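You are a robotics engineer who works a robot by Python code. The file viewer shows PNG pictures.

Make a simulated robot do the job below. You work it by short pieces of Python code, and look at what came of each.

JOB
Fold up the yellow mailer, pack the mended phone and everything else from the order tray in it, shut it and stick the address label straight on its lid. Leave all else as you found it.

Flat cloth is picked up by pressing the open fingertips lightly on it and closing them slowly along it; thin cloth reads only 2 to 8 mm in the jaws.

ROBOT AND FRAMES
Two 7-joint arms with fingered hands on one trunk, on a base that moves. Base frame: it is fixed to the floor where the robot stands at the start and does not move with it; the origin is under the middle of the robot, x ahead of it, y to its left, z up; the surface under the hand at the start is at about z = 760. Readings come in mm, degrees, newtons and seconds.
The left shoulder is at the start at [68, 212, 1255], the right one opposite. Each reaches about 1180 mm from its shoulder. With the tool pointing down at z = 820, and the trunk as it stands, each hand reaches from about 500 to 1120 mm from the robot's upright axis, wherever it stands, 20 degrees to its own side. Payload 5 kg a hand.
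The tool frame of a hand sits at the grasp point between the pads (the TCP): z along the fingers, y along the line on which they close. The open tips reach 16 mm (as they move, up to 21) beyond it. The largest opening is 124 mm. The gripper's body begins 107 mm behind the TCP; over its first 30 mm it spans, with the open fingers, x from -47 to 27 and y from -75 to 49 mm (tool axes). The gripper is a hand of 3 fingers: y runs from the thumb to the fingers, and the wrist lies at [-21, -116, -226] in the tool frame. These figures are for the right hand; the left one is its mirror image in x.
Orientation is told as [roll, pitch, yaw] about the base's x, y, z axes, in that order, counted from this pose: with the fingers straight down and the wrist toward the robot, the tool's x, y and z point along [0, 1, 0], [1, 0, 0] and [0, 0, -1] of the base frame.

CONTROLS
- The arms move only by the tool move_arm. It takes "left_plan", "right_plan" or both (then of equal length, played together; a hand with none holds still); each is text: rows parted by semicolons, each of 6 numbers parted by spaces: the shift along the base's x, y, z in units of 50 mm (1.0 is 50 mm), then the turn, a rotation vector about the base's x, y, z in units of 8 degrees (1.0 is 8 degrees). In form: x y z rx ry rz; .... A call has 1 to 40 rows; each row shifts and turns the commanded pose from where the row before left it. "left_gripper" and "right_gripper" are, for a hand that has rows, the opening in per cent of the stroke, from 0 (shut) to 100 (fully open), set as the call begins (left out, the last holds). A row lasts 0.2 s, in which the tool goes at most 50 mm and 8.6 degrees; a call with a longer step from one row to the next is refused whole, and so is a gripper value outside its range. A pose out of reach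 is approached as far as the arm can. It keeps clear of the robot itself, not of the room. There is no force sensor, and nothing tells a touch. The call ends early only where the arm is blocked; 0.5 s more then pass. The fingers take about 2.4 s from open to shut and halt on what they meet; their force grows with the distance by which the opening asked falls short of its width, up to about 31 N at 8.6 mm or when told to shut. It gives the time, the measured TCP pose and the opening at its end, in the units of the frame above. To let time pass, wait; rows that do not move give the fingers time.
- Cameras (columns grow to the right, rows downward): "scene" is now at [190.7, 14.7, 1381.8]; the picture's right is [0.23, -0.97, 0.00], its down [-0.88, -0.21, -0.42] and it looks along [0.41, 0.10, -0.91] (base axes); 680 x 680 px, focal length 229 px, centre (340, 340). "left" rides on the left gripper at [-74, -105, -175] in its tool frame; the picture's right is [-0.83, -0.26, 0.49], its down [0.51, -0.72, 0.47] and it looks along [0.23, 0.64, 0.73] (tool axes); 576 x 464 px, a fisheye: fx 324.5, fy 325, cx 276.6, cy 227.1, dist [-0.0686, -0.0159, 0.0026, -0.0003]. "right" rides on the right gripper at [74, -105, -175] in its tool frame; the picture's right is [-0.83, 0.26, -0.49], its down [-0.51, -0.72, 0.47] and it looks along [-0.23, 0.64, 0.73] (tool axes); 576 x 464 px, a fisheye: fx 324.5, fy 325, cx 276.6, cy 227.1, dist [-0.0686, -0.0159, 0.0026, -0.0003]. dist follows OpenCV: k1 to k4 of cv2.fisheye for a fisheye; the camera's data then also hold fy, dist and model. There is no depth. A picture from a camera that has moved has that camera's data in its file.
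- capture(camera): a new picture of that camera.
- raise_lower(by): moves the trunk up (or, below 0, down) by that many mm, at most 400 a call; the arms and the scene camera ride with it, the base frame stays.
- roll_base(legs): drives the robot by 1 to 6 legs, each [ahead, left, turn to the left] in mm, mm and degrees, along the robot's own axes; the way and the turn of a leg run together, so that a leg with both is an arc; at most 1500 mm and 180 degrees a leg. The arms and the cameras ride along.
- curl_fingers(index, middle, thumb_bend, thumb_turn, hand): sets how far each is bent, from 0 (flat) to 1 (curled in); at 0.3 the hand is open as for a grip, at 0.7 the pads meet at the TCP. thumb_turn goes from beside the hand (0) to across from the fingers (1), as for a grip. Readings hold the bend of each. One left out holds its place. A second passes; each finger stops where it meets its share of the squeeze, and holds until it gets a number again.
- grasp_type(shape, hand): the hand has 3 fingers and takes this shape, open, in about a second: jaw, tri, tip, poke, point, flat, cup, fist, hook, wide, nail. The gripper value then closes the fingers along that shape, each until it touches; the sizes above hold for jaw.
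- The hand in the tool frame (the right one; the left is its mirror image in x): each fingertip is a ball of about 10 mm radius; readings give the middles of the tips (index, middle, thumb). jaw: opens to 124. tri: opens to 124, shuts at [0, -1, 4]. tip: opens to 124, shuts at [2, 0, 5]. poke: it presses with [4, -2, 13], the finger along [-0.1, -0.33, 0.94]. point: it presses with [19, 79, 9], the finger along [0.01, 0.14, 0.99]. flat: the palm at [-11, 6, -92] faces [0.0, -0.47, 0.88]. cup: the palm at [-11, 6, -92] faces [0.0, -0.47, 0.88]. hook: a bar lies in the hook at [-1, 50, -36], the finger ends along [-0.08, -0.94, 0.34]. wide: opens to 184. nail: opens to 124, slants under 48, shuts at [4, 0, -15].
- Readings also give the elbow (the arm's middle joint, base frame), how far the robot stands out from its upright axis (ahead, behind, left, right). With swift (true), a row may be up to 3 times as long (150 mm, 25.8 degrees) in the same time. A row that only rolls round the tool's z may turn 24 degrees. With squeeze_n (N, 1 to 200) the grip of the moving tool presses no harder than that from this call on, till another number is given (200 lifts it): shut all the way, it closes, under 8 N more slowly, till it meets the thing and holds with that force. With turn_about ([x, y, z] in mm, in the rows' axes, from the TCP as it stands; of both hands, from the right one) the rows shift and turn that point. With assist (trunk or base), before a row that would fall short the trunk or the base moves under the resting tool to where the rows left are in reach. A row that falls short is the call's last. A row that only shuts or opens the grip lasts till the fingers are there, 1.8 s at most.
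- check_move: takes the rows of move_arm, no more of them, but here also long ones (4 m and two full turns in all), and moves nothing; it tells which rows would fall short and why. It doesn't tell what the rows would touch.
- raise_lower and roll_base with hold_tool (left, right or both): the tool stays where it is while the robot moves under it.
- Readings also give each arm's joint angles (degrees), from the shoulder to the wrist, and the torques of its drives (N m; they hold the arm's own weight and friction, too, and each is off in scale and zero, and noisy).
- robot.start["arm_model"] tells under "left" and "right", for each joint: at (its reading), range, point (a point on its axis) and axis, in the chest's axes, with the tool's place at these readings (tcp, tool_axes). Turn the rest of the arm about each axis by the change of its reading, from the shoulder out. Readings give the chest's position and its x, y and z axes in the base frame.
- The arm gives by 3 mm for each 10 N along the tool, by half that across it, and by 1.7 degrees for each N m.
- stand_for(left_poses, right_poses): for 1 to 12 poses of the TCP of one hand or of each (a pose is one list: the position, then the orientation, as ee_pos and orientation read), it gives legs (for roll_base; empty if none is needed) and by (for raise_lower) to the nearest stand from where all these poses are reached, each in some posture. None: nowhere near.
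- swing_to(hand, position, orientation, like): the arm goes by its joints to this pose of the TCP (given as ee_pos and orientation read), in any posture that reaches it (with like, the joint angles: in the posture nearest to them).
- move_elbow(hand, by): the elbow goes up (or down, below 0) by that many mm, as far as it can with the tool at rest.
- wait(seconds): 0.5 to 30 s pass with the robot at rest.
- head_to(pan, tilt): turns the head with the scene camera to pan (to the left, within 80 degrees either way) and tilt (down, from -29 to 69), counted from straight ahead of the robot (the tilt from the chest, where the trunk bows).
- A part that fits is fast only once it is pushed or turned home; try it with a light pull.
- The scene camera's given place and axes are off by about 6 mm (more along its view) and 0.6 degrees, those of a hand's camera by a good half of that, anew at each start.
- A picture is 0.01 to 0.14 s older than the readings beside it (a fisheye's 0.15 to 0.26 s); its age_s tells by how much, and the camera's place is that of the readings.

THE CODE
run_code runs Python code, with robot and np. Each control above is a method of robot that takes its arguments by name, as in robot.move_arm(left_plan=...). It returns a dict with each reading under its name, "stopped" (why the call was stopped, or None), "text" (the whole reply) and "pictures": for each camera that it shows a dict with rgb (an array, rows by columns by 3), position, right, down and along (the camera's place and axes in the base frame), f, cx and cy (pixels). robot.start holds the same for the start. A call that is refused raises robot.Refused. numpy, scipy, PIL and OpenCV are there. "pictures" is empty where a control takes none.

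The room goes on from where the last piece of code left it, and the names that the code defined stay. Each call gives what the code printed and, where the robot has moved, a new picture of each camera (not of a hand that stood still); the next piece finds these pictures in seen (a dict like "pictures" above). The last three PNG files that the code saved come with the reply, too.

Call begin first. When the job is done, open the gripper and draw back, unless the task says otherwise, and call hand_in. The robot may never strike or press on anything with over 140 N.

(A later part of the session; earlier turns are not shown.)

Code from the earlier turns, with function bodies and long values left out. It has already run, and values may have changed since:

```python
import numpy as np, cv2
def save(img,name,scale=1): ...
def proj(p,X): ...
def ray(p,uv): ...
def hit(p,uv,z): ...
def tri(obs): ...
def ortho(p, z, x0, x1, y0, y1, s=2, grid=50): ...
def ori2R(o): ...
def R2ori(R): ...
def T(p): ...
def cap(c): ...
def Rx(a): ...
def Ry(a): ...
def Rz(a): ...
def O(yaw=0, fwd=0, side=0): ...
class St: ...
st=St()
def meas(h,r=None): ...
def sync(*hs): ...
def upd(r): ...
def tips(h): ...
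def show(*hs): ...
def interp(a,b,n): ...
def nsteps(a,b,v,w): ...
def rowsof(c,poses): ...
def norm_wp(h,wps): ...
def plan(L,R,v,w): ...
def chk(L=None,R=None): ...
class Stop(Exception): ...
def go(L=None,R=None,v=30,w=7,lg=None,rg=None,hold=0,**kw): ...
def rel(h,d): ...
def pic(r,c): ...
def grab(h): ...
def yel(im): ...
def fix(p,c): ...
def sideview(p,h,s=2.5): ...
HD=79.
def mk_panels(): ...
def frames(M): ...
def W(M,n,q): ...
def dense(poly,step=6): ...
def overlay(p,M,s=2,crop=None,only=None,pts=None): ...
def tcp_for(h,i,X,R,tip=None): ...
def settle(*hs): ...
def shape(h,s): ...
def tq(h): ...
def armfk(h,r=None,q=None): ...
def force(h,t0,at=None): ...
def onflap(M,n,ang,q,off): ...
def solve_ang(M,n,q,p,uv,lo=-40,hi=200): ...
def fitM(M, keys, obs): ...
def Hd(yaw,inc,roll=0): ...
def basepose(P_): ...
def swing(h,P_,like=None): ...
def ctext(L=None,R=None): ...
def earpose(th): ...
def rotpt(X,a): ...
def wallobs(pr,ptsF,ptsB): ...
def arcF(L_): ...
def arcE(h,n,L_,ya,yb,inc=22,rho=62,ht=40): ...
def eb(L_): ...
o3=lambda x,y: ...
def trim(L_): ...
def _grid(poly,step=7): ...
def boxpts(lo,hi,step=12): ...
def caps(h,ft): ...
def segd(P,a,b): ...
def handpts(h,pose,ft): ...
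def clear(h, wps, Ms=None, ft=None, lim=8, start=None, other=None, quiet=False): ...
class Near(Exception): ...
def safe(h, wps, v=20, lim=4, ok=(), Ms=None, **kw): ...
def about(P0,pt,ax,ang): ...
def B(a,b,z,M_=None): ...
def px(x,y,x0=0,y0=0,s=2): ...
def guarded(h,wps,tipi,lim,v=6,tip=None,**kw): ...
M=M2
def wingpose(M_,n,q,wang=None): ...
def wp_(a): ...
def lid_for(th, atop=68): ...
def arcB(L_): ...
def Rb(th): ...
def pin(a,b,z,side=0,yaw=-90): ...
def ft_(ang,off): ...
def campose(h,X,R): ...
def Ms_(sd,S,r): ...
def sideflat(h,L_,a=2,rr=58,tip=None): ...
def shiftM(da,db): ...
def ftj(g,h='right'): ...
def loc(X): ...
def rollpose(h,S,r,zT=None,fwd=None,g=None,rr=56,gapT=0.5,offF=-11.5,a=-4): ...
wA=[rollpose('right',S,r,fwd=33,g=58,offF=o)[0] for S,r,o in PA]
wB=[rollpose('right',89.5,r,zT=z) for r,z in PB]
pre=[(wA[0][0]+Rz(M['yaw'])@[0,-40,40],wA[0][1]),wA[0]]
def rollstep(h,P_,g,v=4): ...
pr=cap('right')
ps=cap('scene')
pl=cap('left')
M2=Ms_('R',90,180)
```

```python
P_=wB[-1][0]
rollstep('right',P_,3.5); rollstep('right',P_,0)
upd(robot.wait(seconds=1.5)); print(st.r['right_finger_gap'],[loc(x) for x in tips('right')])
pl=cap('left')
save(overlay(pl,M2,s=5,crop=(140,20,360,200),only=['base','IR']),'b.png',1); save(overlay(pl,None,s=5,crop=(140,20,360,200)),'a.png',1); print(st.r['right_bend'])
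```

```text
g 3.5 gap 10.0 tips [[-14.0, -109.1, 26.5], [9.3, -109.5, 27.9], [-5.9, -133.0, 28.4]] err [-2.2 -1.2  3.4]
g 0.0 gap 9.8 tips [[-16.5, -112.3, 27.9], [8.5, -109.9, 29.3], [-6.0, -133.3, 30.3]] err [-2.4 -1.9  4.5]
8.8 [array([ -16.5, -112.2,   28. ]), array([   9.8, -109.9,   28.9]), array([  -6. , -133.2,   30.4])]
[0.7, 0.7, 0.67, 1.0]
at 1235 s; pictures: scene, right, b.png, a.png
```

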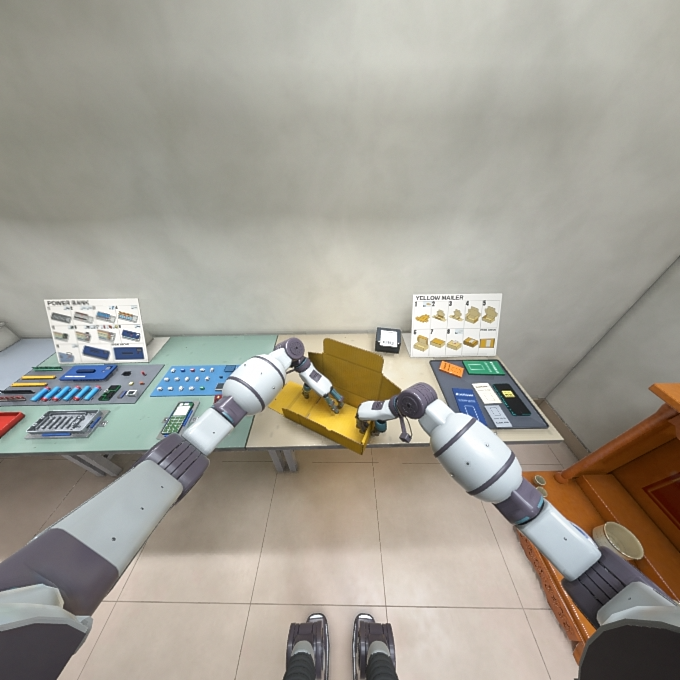

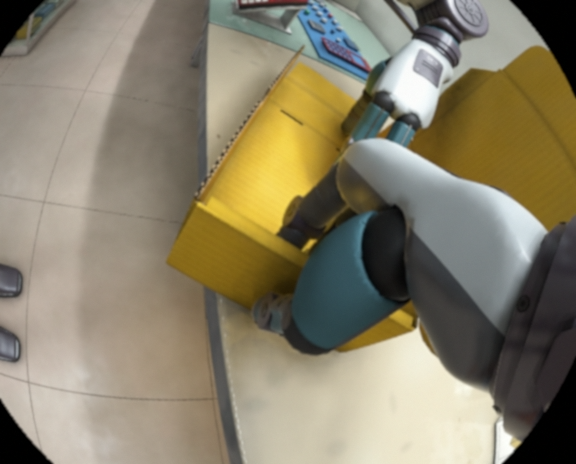

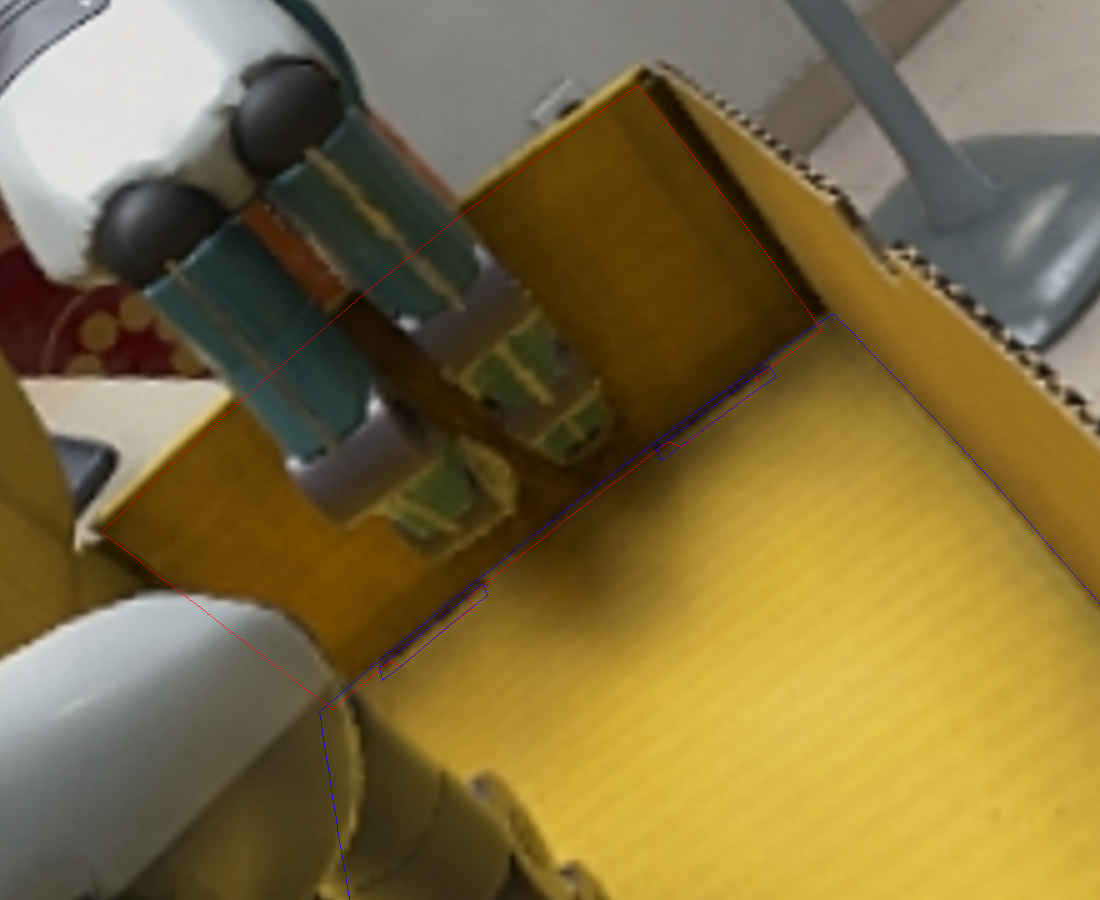

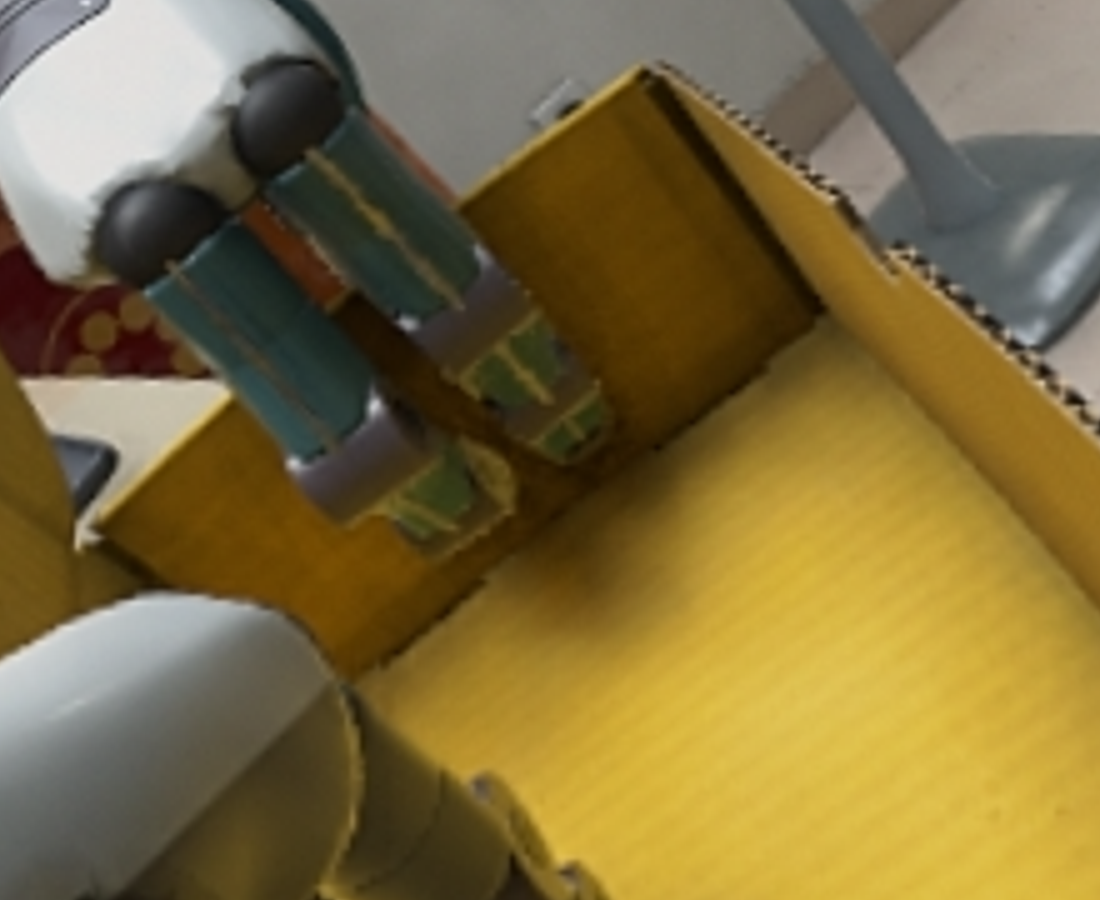

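```python
rollstep('right',P_,8); rollstep('right',P_,16); rollstep('right',P_,28)
upd(robot.wait(seconds=1.5))
pl=cap('left'); pr=cap('right')
save(overlay(pl,M2,s=5,crop=(140,20,360,200),only=['base','IR']),'b.png',1); save(overlay(pl,None,s=5,crop=(140,20,360,200)),'a.png',1); save(overlay(pr,M2,s=2),'c.png',1)
```

```text
g 8.0 gap 10.9 tips [[-15.3, -107.2, 25.9], [10.3, -107.4, 27.0], [-6.0, -135.3, 27.0]] err [-1.9  0.7  2.7]
g 16.0 gap 18.5 tips [[-14.8, -101.1, 23.5], [9.5, -101.2, 24.6], [-5.7, -139.3, 25.0]] err [-1.8  0.4  0.8]
g 28.0 gap 33.2 tips [[-14.2, -93.5, 22.4], [11.1, -93.3, 23.9], [-4.6, -146.9, 24.8]] err [-1.7  0.3  0.8]
at 1244 s; pictures: scene, right, b.png, a.png, c.png
```

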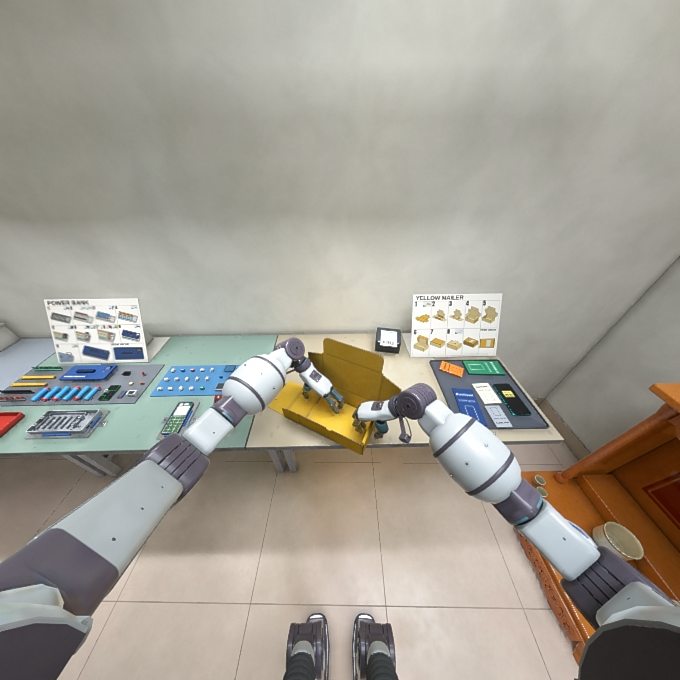

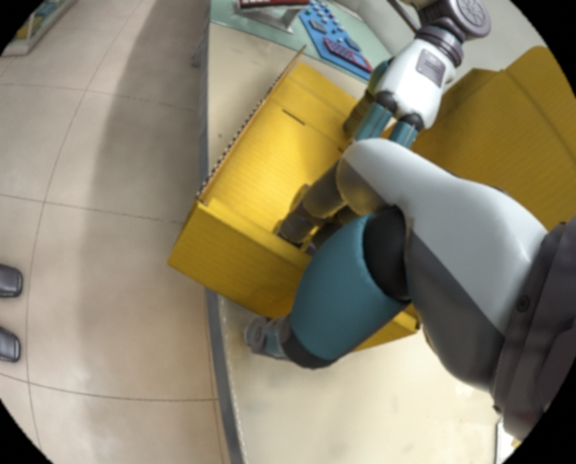

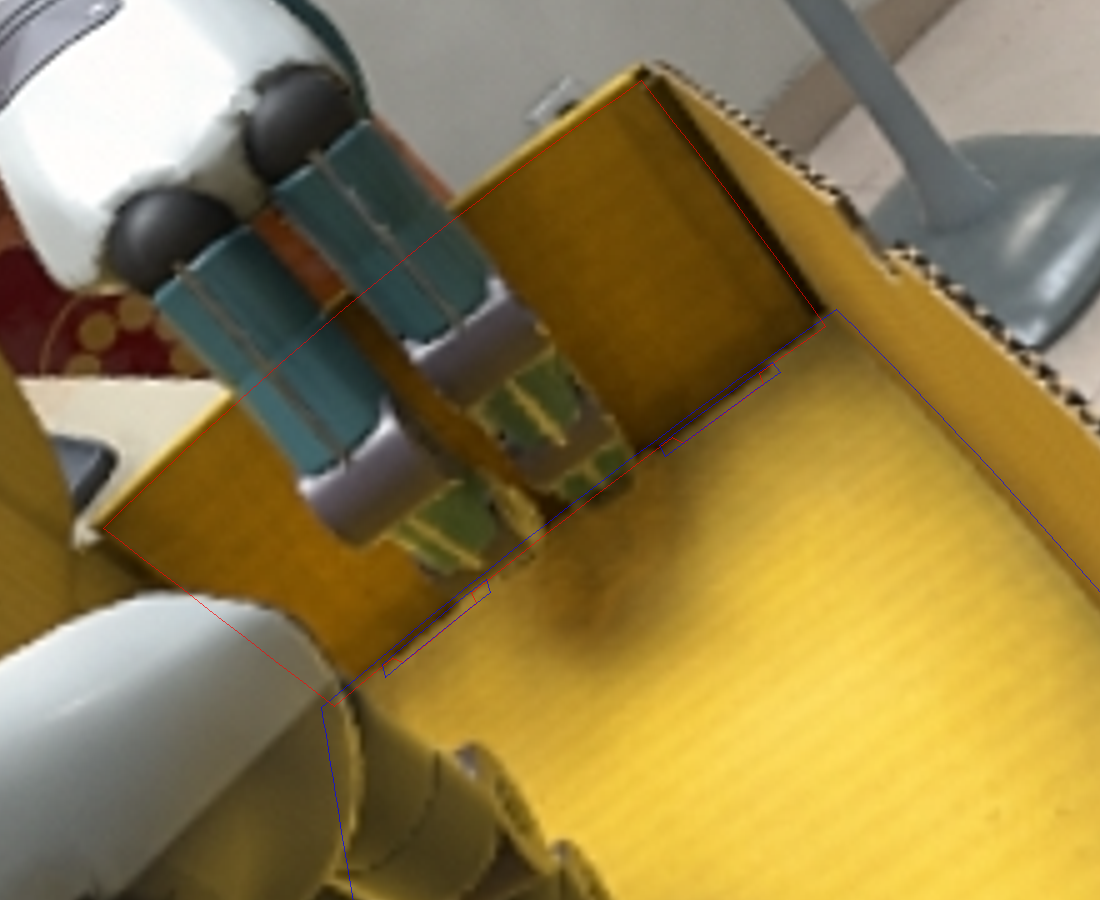

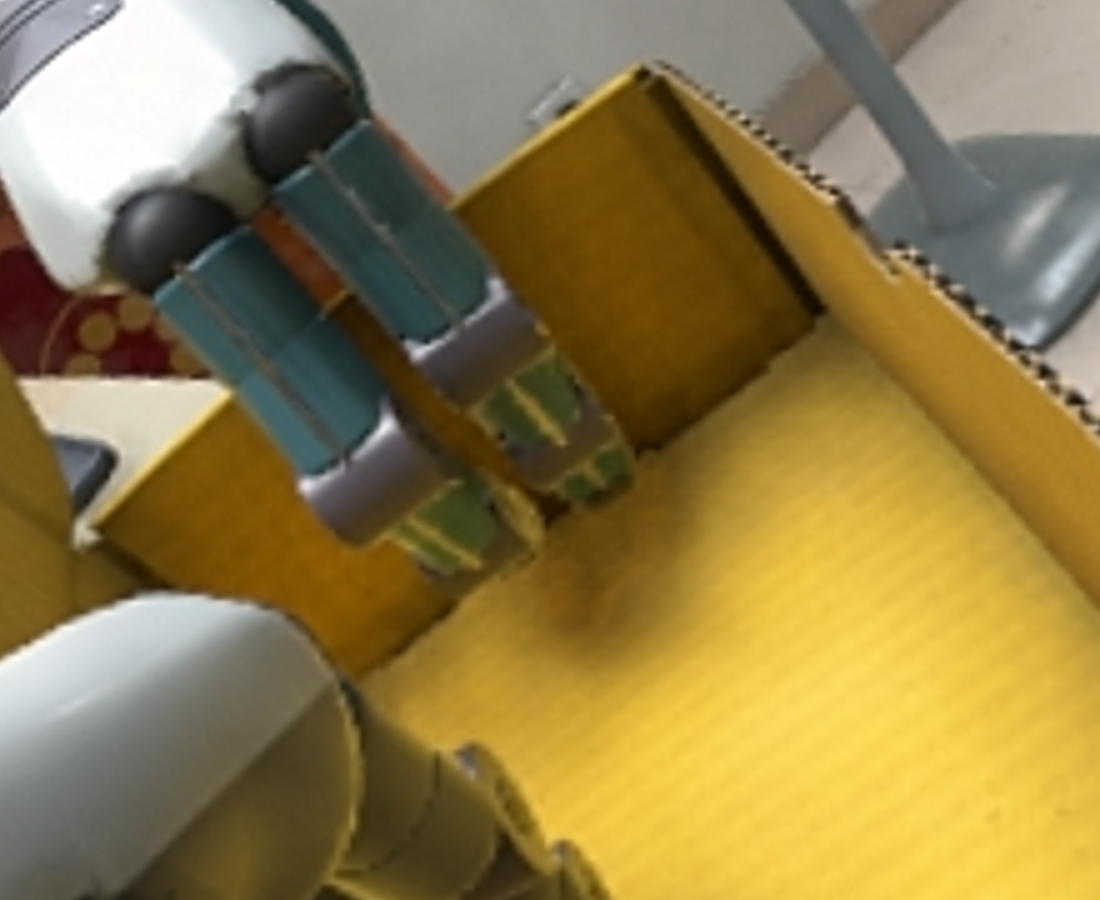

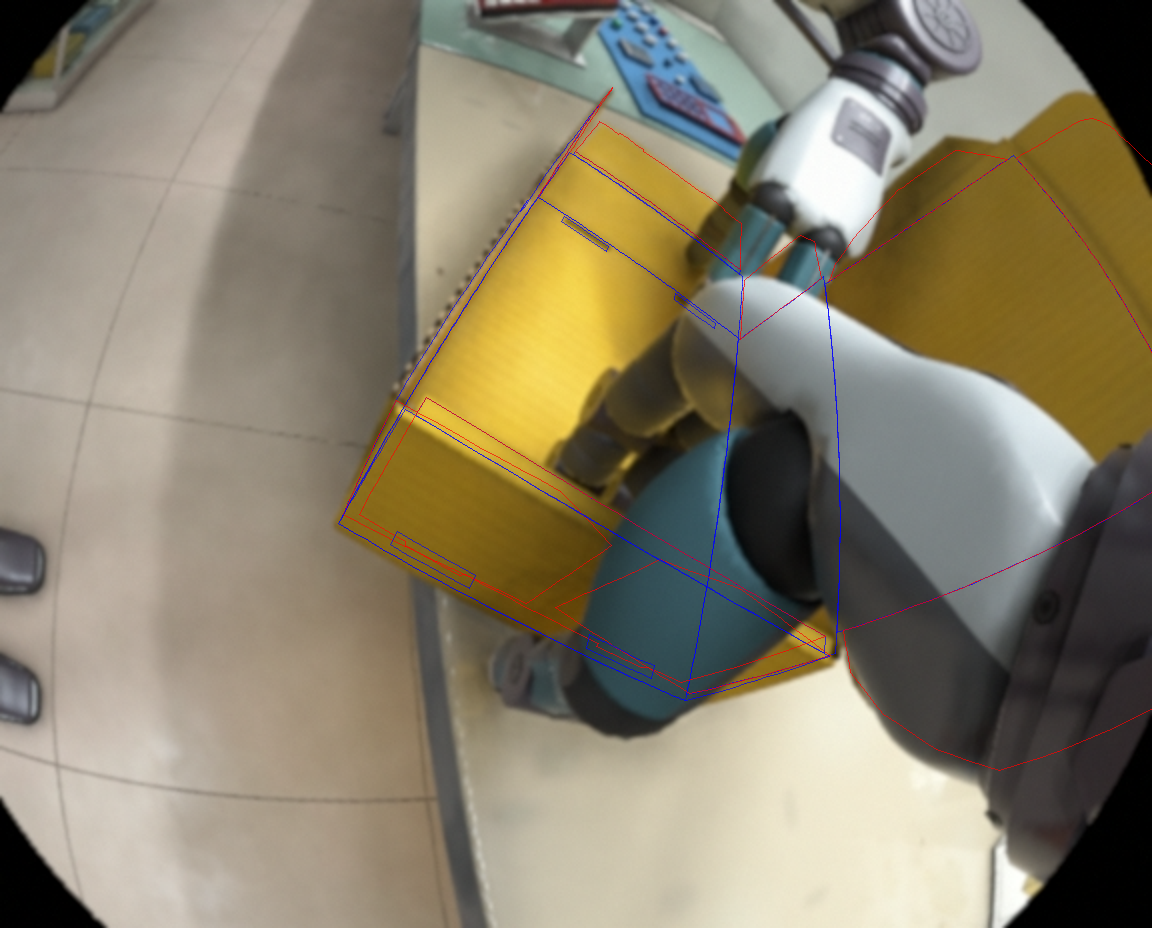

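```python
M.update(SR=90,PR=90,IR=90,eFR=90,eBR=90,lid=-1.5,B=87)
P_=(B(-4,-120.5,762+28),O(90+M['yaw'],0))
go(R=P_,v=4); rollstep('right',P_,10); go(R=P_,rg=0,hold=4,squeeze_n=22); print(st.r['right_finger_gap'])
go(L=rel('left',[0,0,14]),v=4); settle('left')
safe('left',[pin(10,95,830,8),pin(-10,110,930,12),((170,470,960),O(-70,15))],v=20,lim=4)
def carry(h,M_from,M_to,P0):
    Q=Rz(M_to['yaw']-M_from['yaw']); c0=np.array([M_from['u'],M_from['v'],0]); c1=np.array([M_to['u'],M_to['v'],0])
    return (c1+Q@(P0[0]-c0),Q@P0[1])
for v0 in (130,170):
  for yw in (15,20):
    Mt=dict(M,u=270,v=v0,yaw=yw); print(v0,yw,end=' '); ctext(R=carry('right',M,Mt,st.cmd['right']))
show()
```

```text
g 10.0 gap 12.3 tips [[-16.6, -108.4, 26.1], [9.8, -107.4, 25.7], [-7.7, -136.6, 26.8]] err [-2.6 -1.3  1.5]
7.4
130 15 every row is in reach
130 20 every row is in reach
170 15 every row is in reach
170 20 every row is in reach
left pos [168.5 469.  959.2] err [-1.5 -1.  -0.8] rerr [-0.1  0.2  0.1] gap 120.8 tips [[184.7, 401.7, 973.4], [207.1, 409.1, 973.0], [145.0, 533.3, 939.0]] q [6.1, 49.1, -3.1, 117.9, 89.0, -68.0, -49.2] elb [-276.2  784.5 1060.4]
right pos [211.5 112.4 788.9] err [-1.   1.3 -1.1] rerr [ 0.1 -0.  -0.4] gap 6.6 tips [[208.4, 126.1, 784.2], [230.4, 115.8, 784.7], [204.3, 100.6, 786.1]] q [19.8, 33.2, -31.9, 107.5, 52.3, -65.4, -29.5] elb [-189.3 -244.4  981.4]
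at 1257 s; pictures: scene, right, left
```

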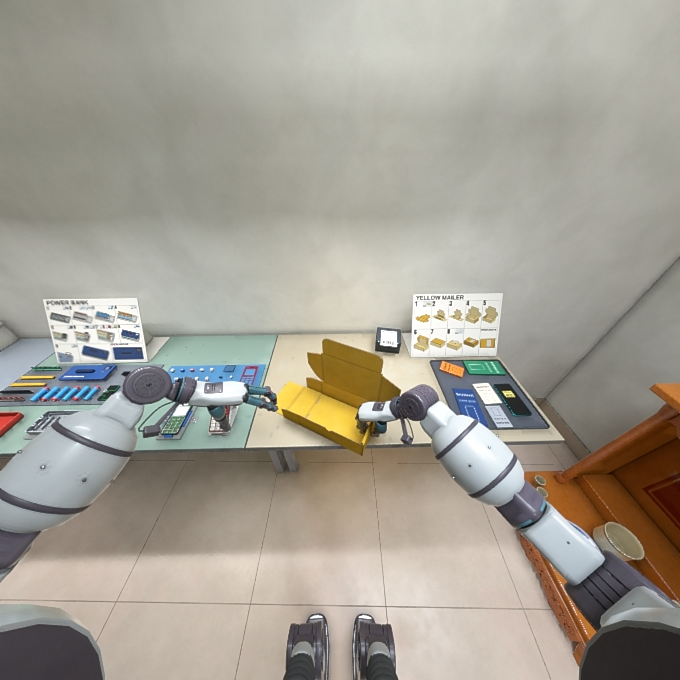

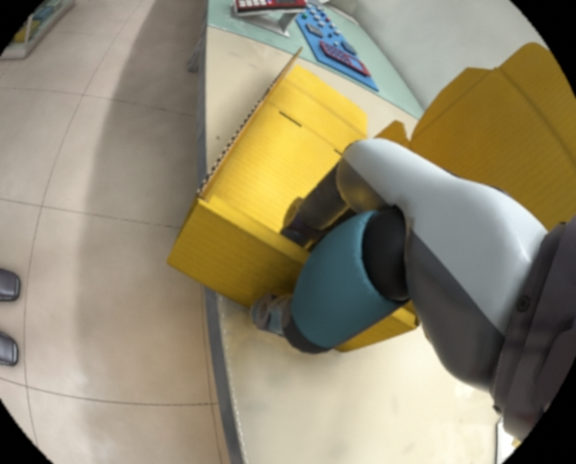

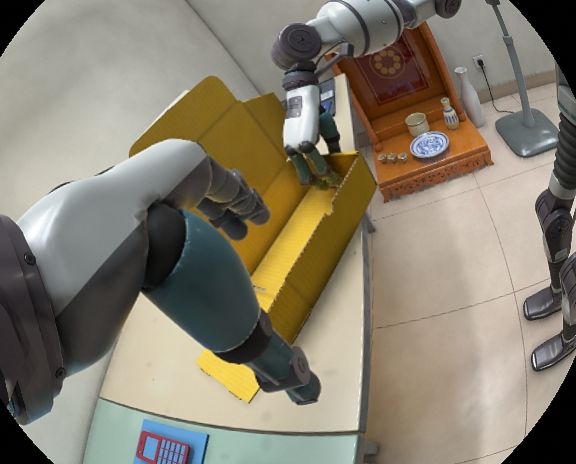

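```python
P0=(st.cmd['right'][0]+[0,0,1.0],st.cmd['right'][1])
path=[dict(M,u=285,v=190,yaw=-15),dict(M,u=290,v=160,yaw=0),dict(M,u=280,v=148,yaw=12),dict(M,u=270,v=140,yaw=21)]
wps=[carry('right',M,Mt,P0) for Mt in path]
ctext(R=wps)
go(R=wps,v=8,w=2,hold=2)
go(R=rel('right',[0,0,-1.5]),v=3,hold=1)
M.update(u=270,v=140,yaw=21)
show('right')
pr=cap('right'); ps=cap('scene'); pl=cap('left')
save(overlay(pr,M,s=2),'c.png',1); save(overlay(ps,M,s=3,crop=(230,280,520,500)),'a.png',1); save(overlay(pl,M,s=2),'b.png',1)
```

```text
every row is in reach
right pos [307.8  25.5 789.5] err [-1.7 -0.6  0. ] rerr [ 0.3 -0.1 -0.6] gap 8.5 tips [[295.9, 32.8, 784.7], [317.6, 41.3, 786.5], [311.5, 12.3, 786.6]] q [41.9, 31.6, -39.3, 76.5, 80.9, -87.5, -87.9] elb [ -46.6 -231.7 1045.9]
at 1264 s; pictures: scene, right, c.png, a.png, b.png
```

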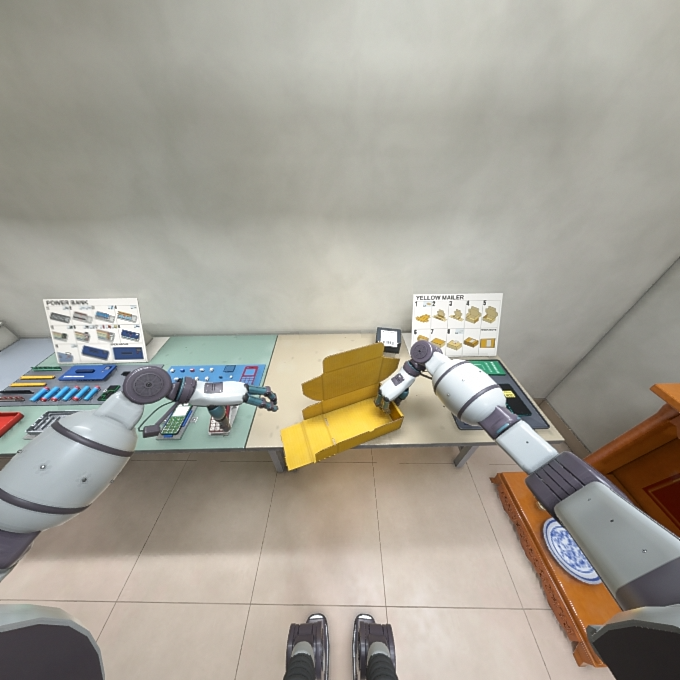

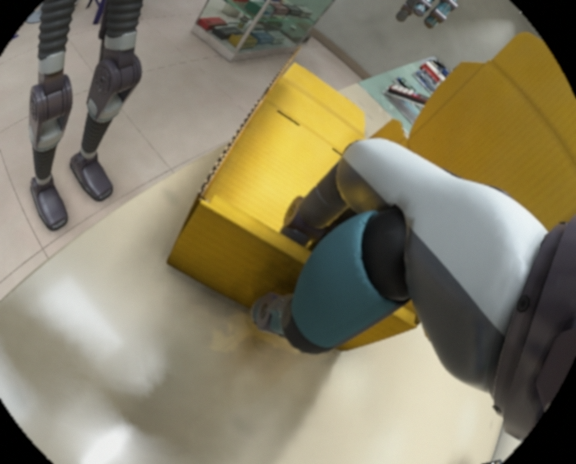

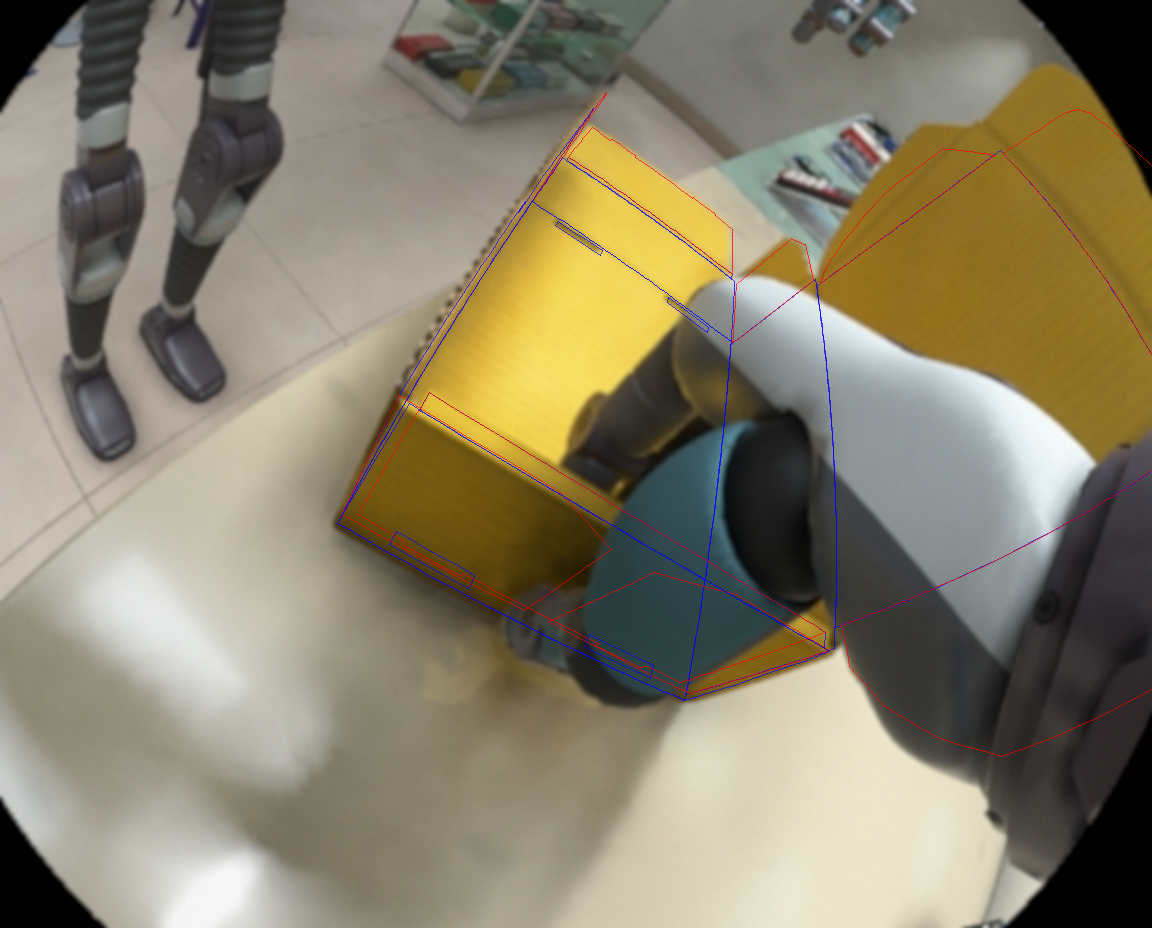

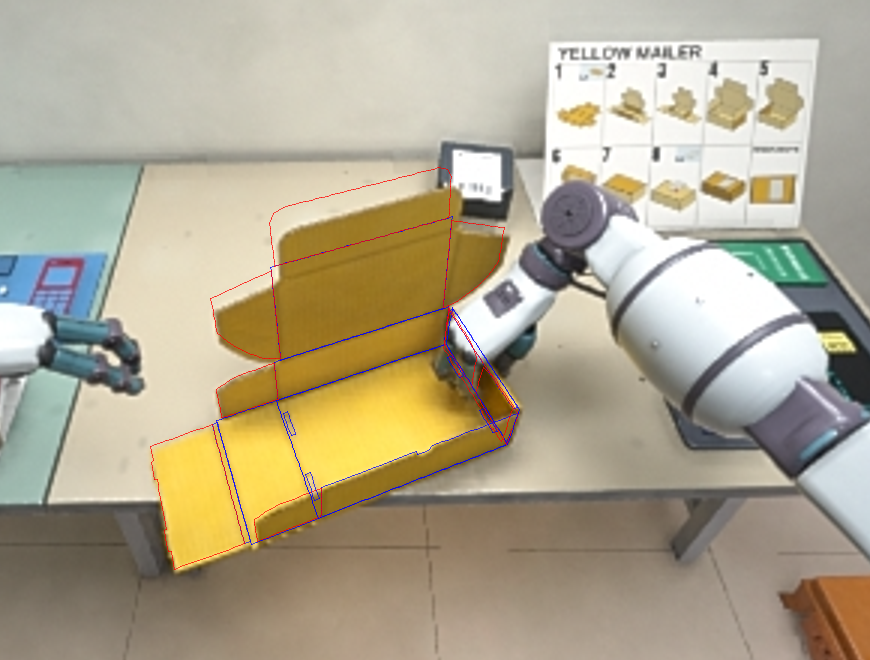

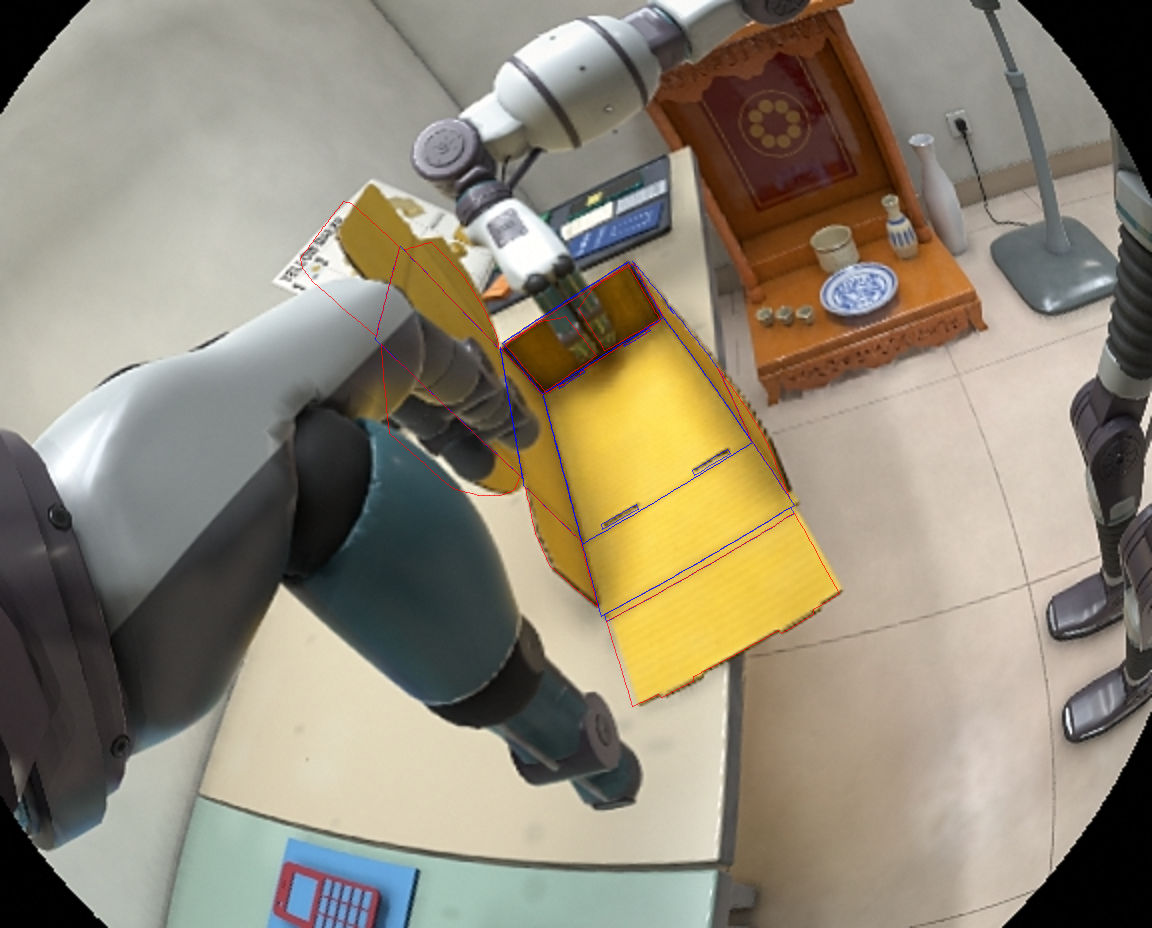

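```python
M.update(lid=4,tuck=2)
go(R=rel('right',[0,0,0]),rg=14,hold=2,squeeze_n=200); go(R=rel('right',[0,0,0]),rg=30,hold=2); settle('right')
safe('right',[rel('right',[0,0,85])],v=12,lim=1)
go(R=rel('right',[0,0,0]),rg=68,hold=4)
Rr=O(M['yaw']+12,3)
wr=[(B(-20,-90,885),O(M['yaw']+50,5)),(B(-8,-45,880),Rr),(B(-8,-45,790),Rr)]
clear('right',wr,lim=20)
safe('right',wr,v=20,lim=4)
shape('left','flat'); upd(robot.wait(seconds=1))
show()
pr=cap('right'); ps=cap('scene'); pl=cap('left')
save(overlay(pr,M,s=2),'c.png',1); save(overlay(ps,M,s=3,crop=(230,280,520,500)),'a.png',1); save(overlay(pl,M,s=2),'b.png',1)
```

```text
right near: {'lid/f1': (6, 1), 'lid/tip1': (15, 2), 'F/tip2': (8, 2), 'F/th': (0, 2), 'B/f1': (8, 2), 'B/tip1': (14, 2), 'base/tip0': (13, 2), 'table/tip0': (16, 2), 'base/tip1': (15, 2), 'table/tip1': (18, 2), 'base/tip2': (11, 2), 'table/tip2': (14, 2)}
Traceback (most recent call last):
  File "code122", line 8, in <module>
    safe('right',wr,v=20,lim=4)
    ~~~~^^^^^^^^^^^^^^^^^^^^^^^
Near: {('F', 'th'): (0, 2)}
at 1272 s; pictures: scene, right
```

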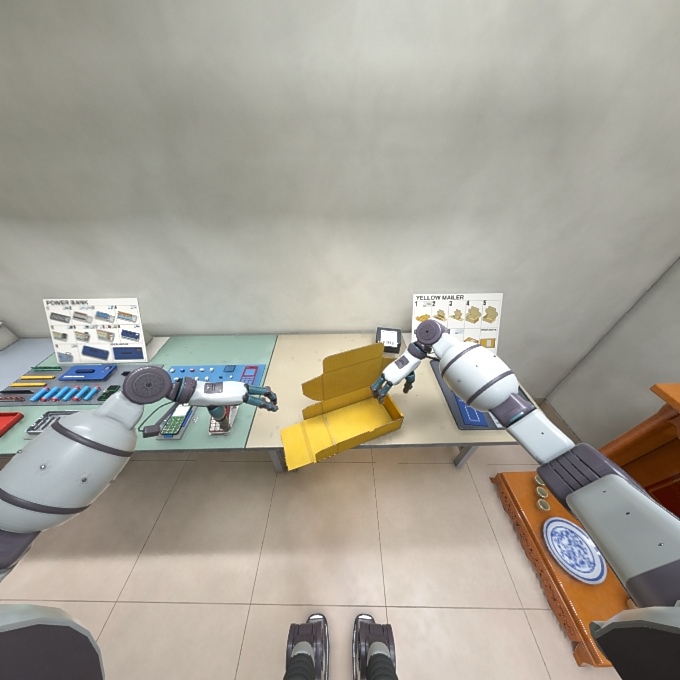

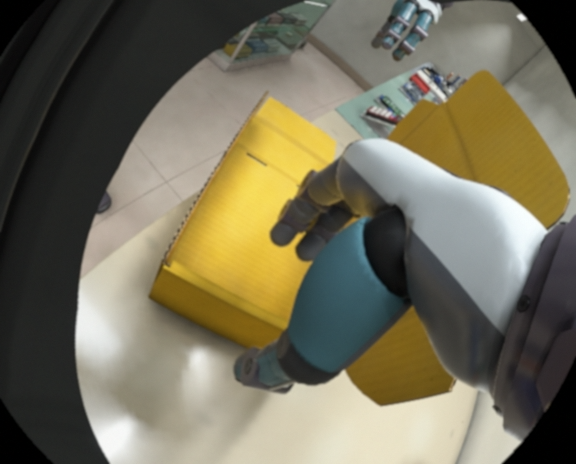

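```python
Rr=O(M['yaw']+45,1)
go(R=rel('right',[0,0,0]),rg=75,hold=3)
wr=[(B(-10,-80,885),O(M['yaw']+65,3)),(B(-2,-38,880),Rr),(B(-2,-38,790),Rr)]
clear('right',wr,lim=20)
safe('right',wr,v=20,lim=4)
shape('left','flat'); upd(robot.wait(seconds=1))
show()
pr=cap('right'); ps=cap('scene'); pl=cap('left')
save(overlay(pr,M,s=2),'c.png',1); save(overlay(ps,M,s=3,crop=(230,280,520,500)),'a.png',1); save(overlay(pl,M,s=2),'b.png',1)
```

```text
right near: {'lid/f1': (8, 1), 'lid/tip1': (15, 1), 'B/f1': (10, 2), 'B/tip1': (14, 2), 'base/tip0': (12, 2), 'table/tip0': (15, 2), 'base/tip1': (13, 2), 'table/tip1': (16, 2), 'F/th': (19, 2), 'base/tip2': (13, 2), 'table/tip2': (16, 2)}
left pos [168.6 469.1 959.4] err [-1.4 -0.9 -0.6] rerr [-0.1  0.2  0. ] gap 0.0 tips [[188.9, 367.2, 1011.3], [225.2, 361.2, 1016.9], [135.6, 403.0, 1033.1]] q [6.1, 49.1, -3.1, 117.9, 89.0, -68.0, -49.1] elb [-276.2  784.5 1060.4]
right pos [280.9 102.9 793.1] err [-0.8 -0.9  3.1] rerr [-0.   0.2  0.4] gap 89.7 tips [[294.7, 158.8, 788.1], [318.4, 147.9, 788.7], [258.9, 51.0, 789.1]] q [28.4, 31.9, -34.3, 96.8, 60.0, -65.1, -37.6] elb [-130.3 -234.1  994.5]
at 1278 s; pictures: scene, right, left, c.png, a.png, b.png
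```

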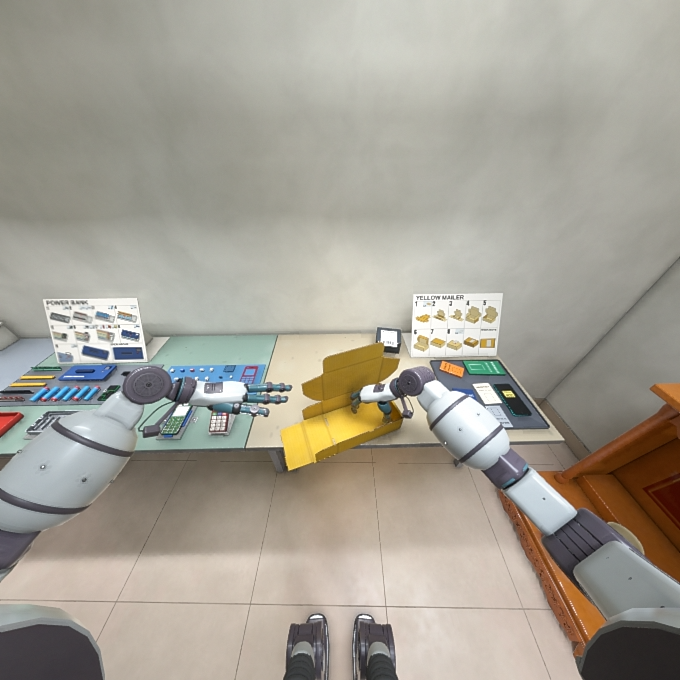

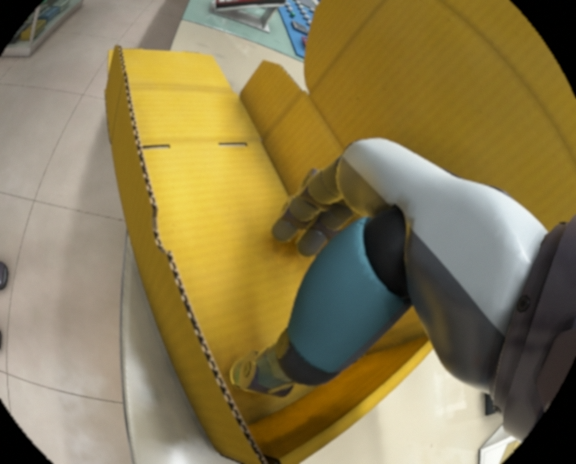

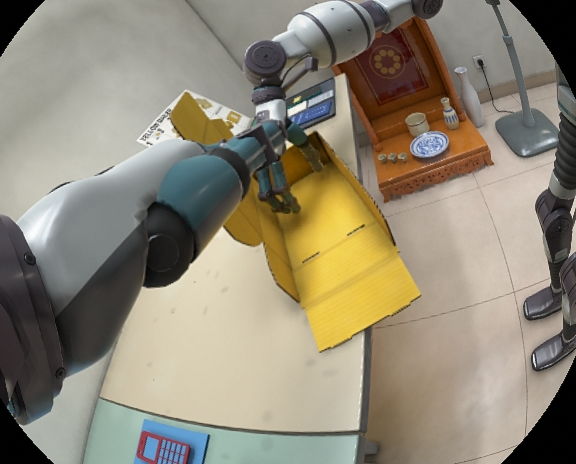

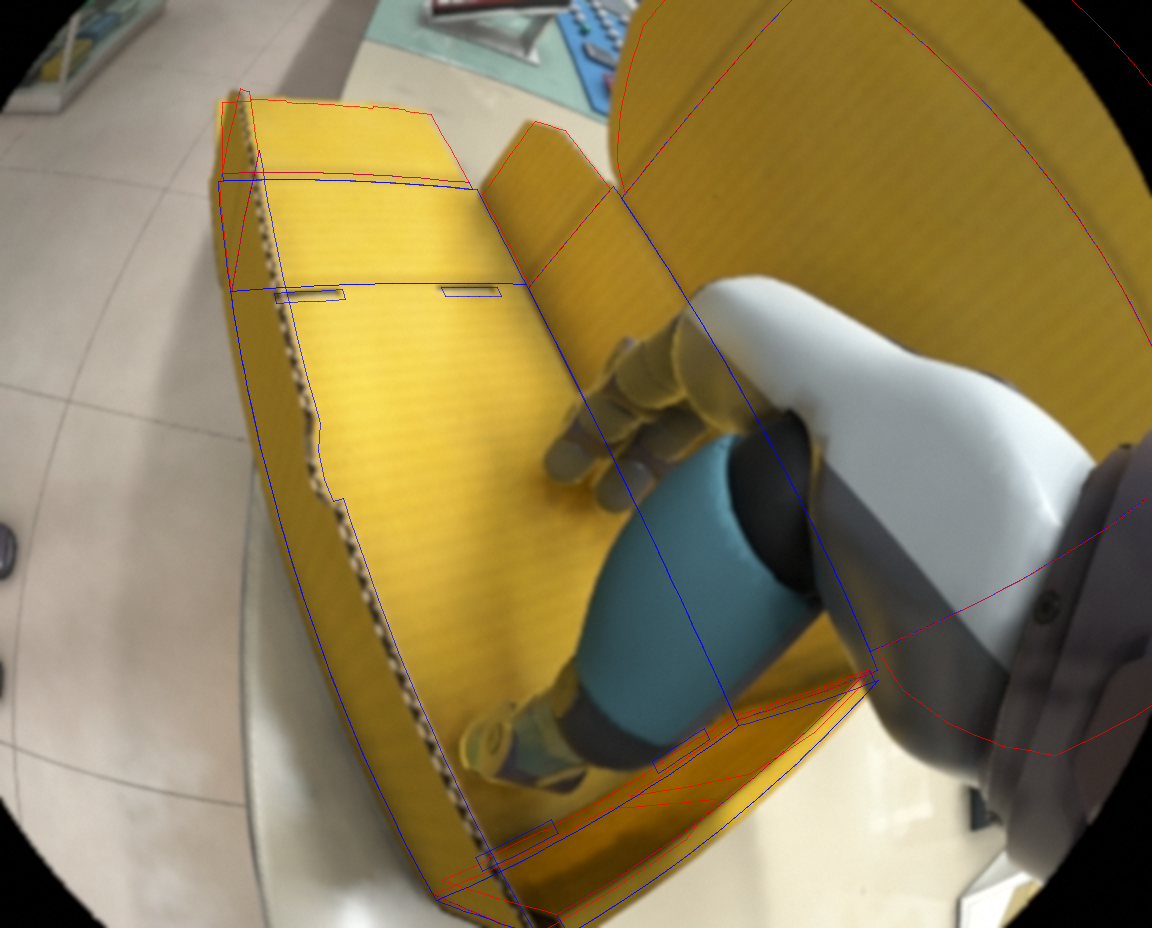

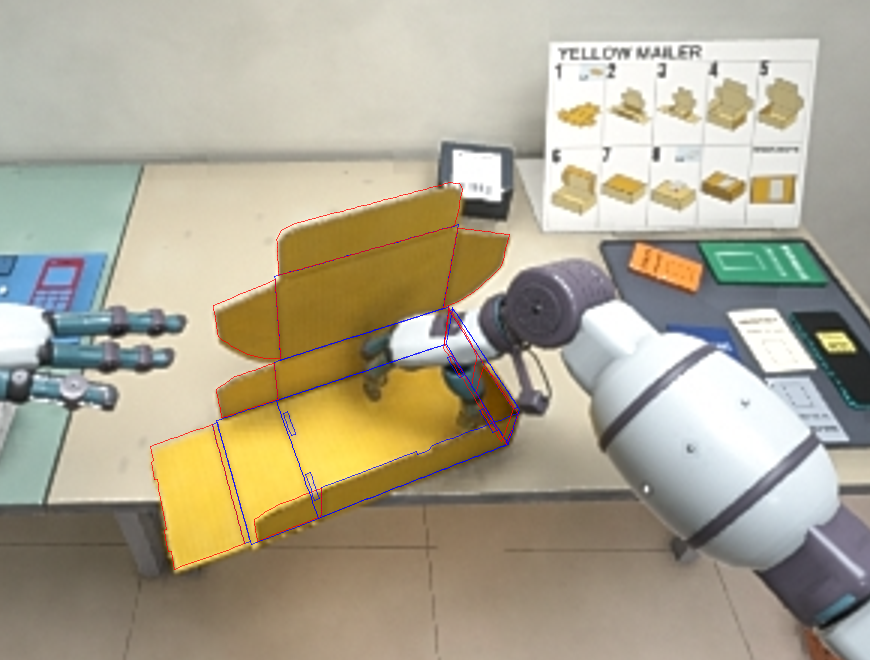

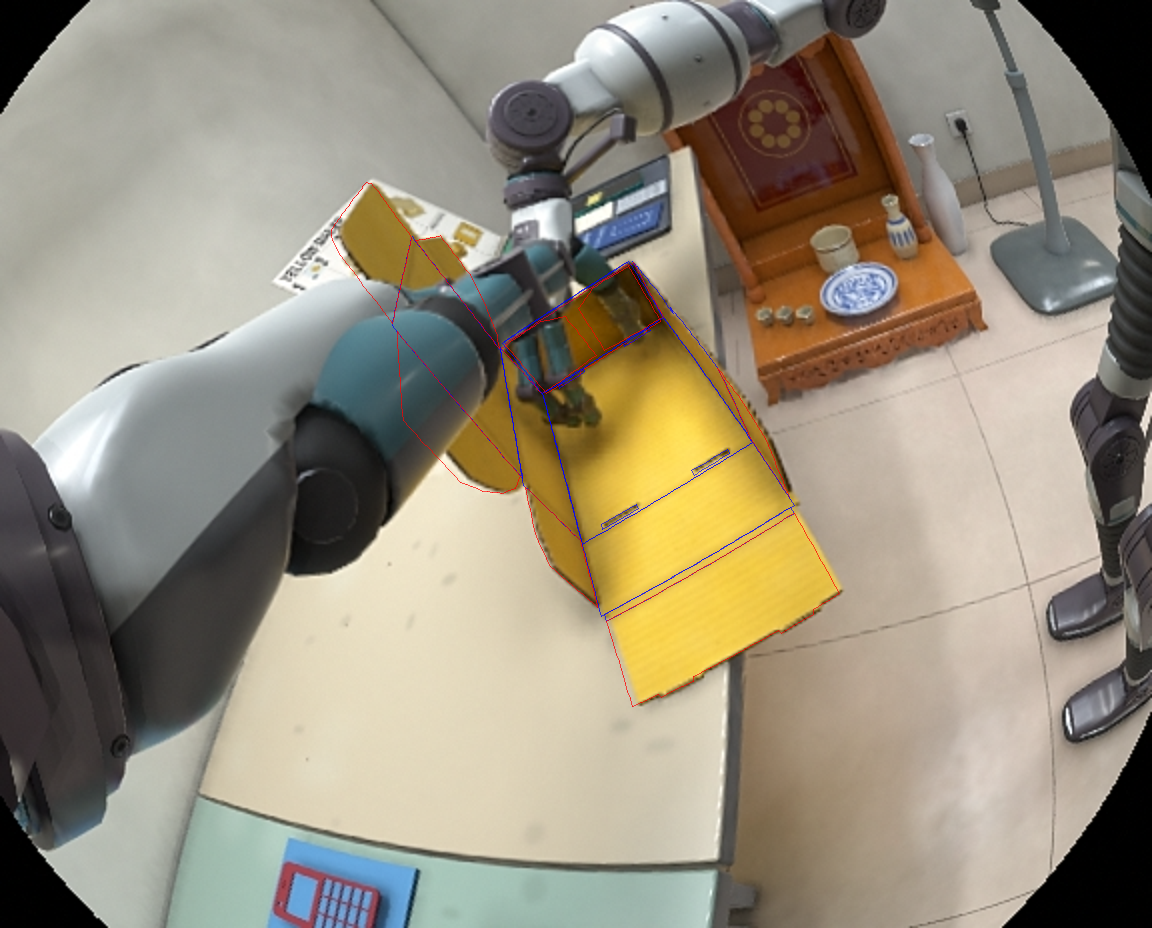

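```python
go(R=(B(-2,-38,768),Rr),v=3,hold=1); show('right')
tml=np.array([15.3,131.3,-24.1]); print(st.r['left_fingertips'])
def efl(L_,ya=50,yb=95,inc=22,ht=26):
    return [tcp_for('left',1,onflap(M,'eFL',a,(-(HD+ht),182),o),Hd(-(ya+(yb-ya)*np.clip(a/125,0,1))+M['yaw'],inc,-90),tml) for a,o in L_]
def ebl(L_):
    return [tcp_for('left',1,onflap(M,'eBL',a,(HD+20,182),o),Hd(-(100-25*np.clip(a/125,0,1))+M['yaw'],24,-(125-25*np.clip(a/90,0,1))),tml) for a,o in L_]
AF=[(0,-26),(2,-12),(15,-12),(30,-12),(45,-12),(60,-12),(75,-12),(90,-12),(102,-12),(112,-12),(121,-12),(127,-12)]
for ya in (50,65):
    w=efl(AF,ya)
    pre=[(w[0][0]+[-20,50,130],w[0][1]),(w[0][0]+[-15,10,10],w[0][1]),w[0]]
    clear('left',pre,lim=15); clear('left',w,[dict(M,eFL=a) for a,o in AF],lim=10); ctext(L=pre+w)
```

```text
right pos [281.3 106.2 778.2] err [-0.4  2.4 10.2] rerr [-0.5  0.1  0.2] gap 93.2 tips [[295.3, 161.9, 772.8], [317.2, 150.7, 774.6], [257.3, 53.5, 774.5]] q [28.3, 31.1, -34.9, 95.1, 59.1, -64.1, -38.2] elb [-129.  -228.8  994.7]
[[-14.6, 115.3, -25.1], [16.0, 131.5, -24.3], [-51.9, 69.2, -57.7]]
left near: {'eFL/tip1': (15, 2)}
left near: {'eFL/f0': (10, 1), 'eFL/tip0': (-1, 11), 'eFL/f1': (9, 1), 'eFL/tip1': (1, 1)}
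every row is in reach
left near: {'eFL/tip1': (15, 2)}
left near: {'eFL/f0': (6, 1), 'eFL/tip0': (-1, 11), 'eFL/f1': (5, 1), 'eFL/tip1': (1, 2)}
every row is in reach
at 1280 s; pictures: scene, right
```

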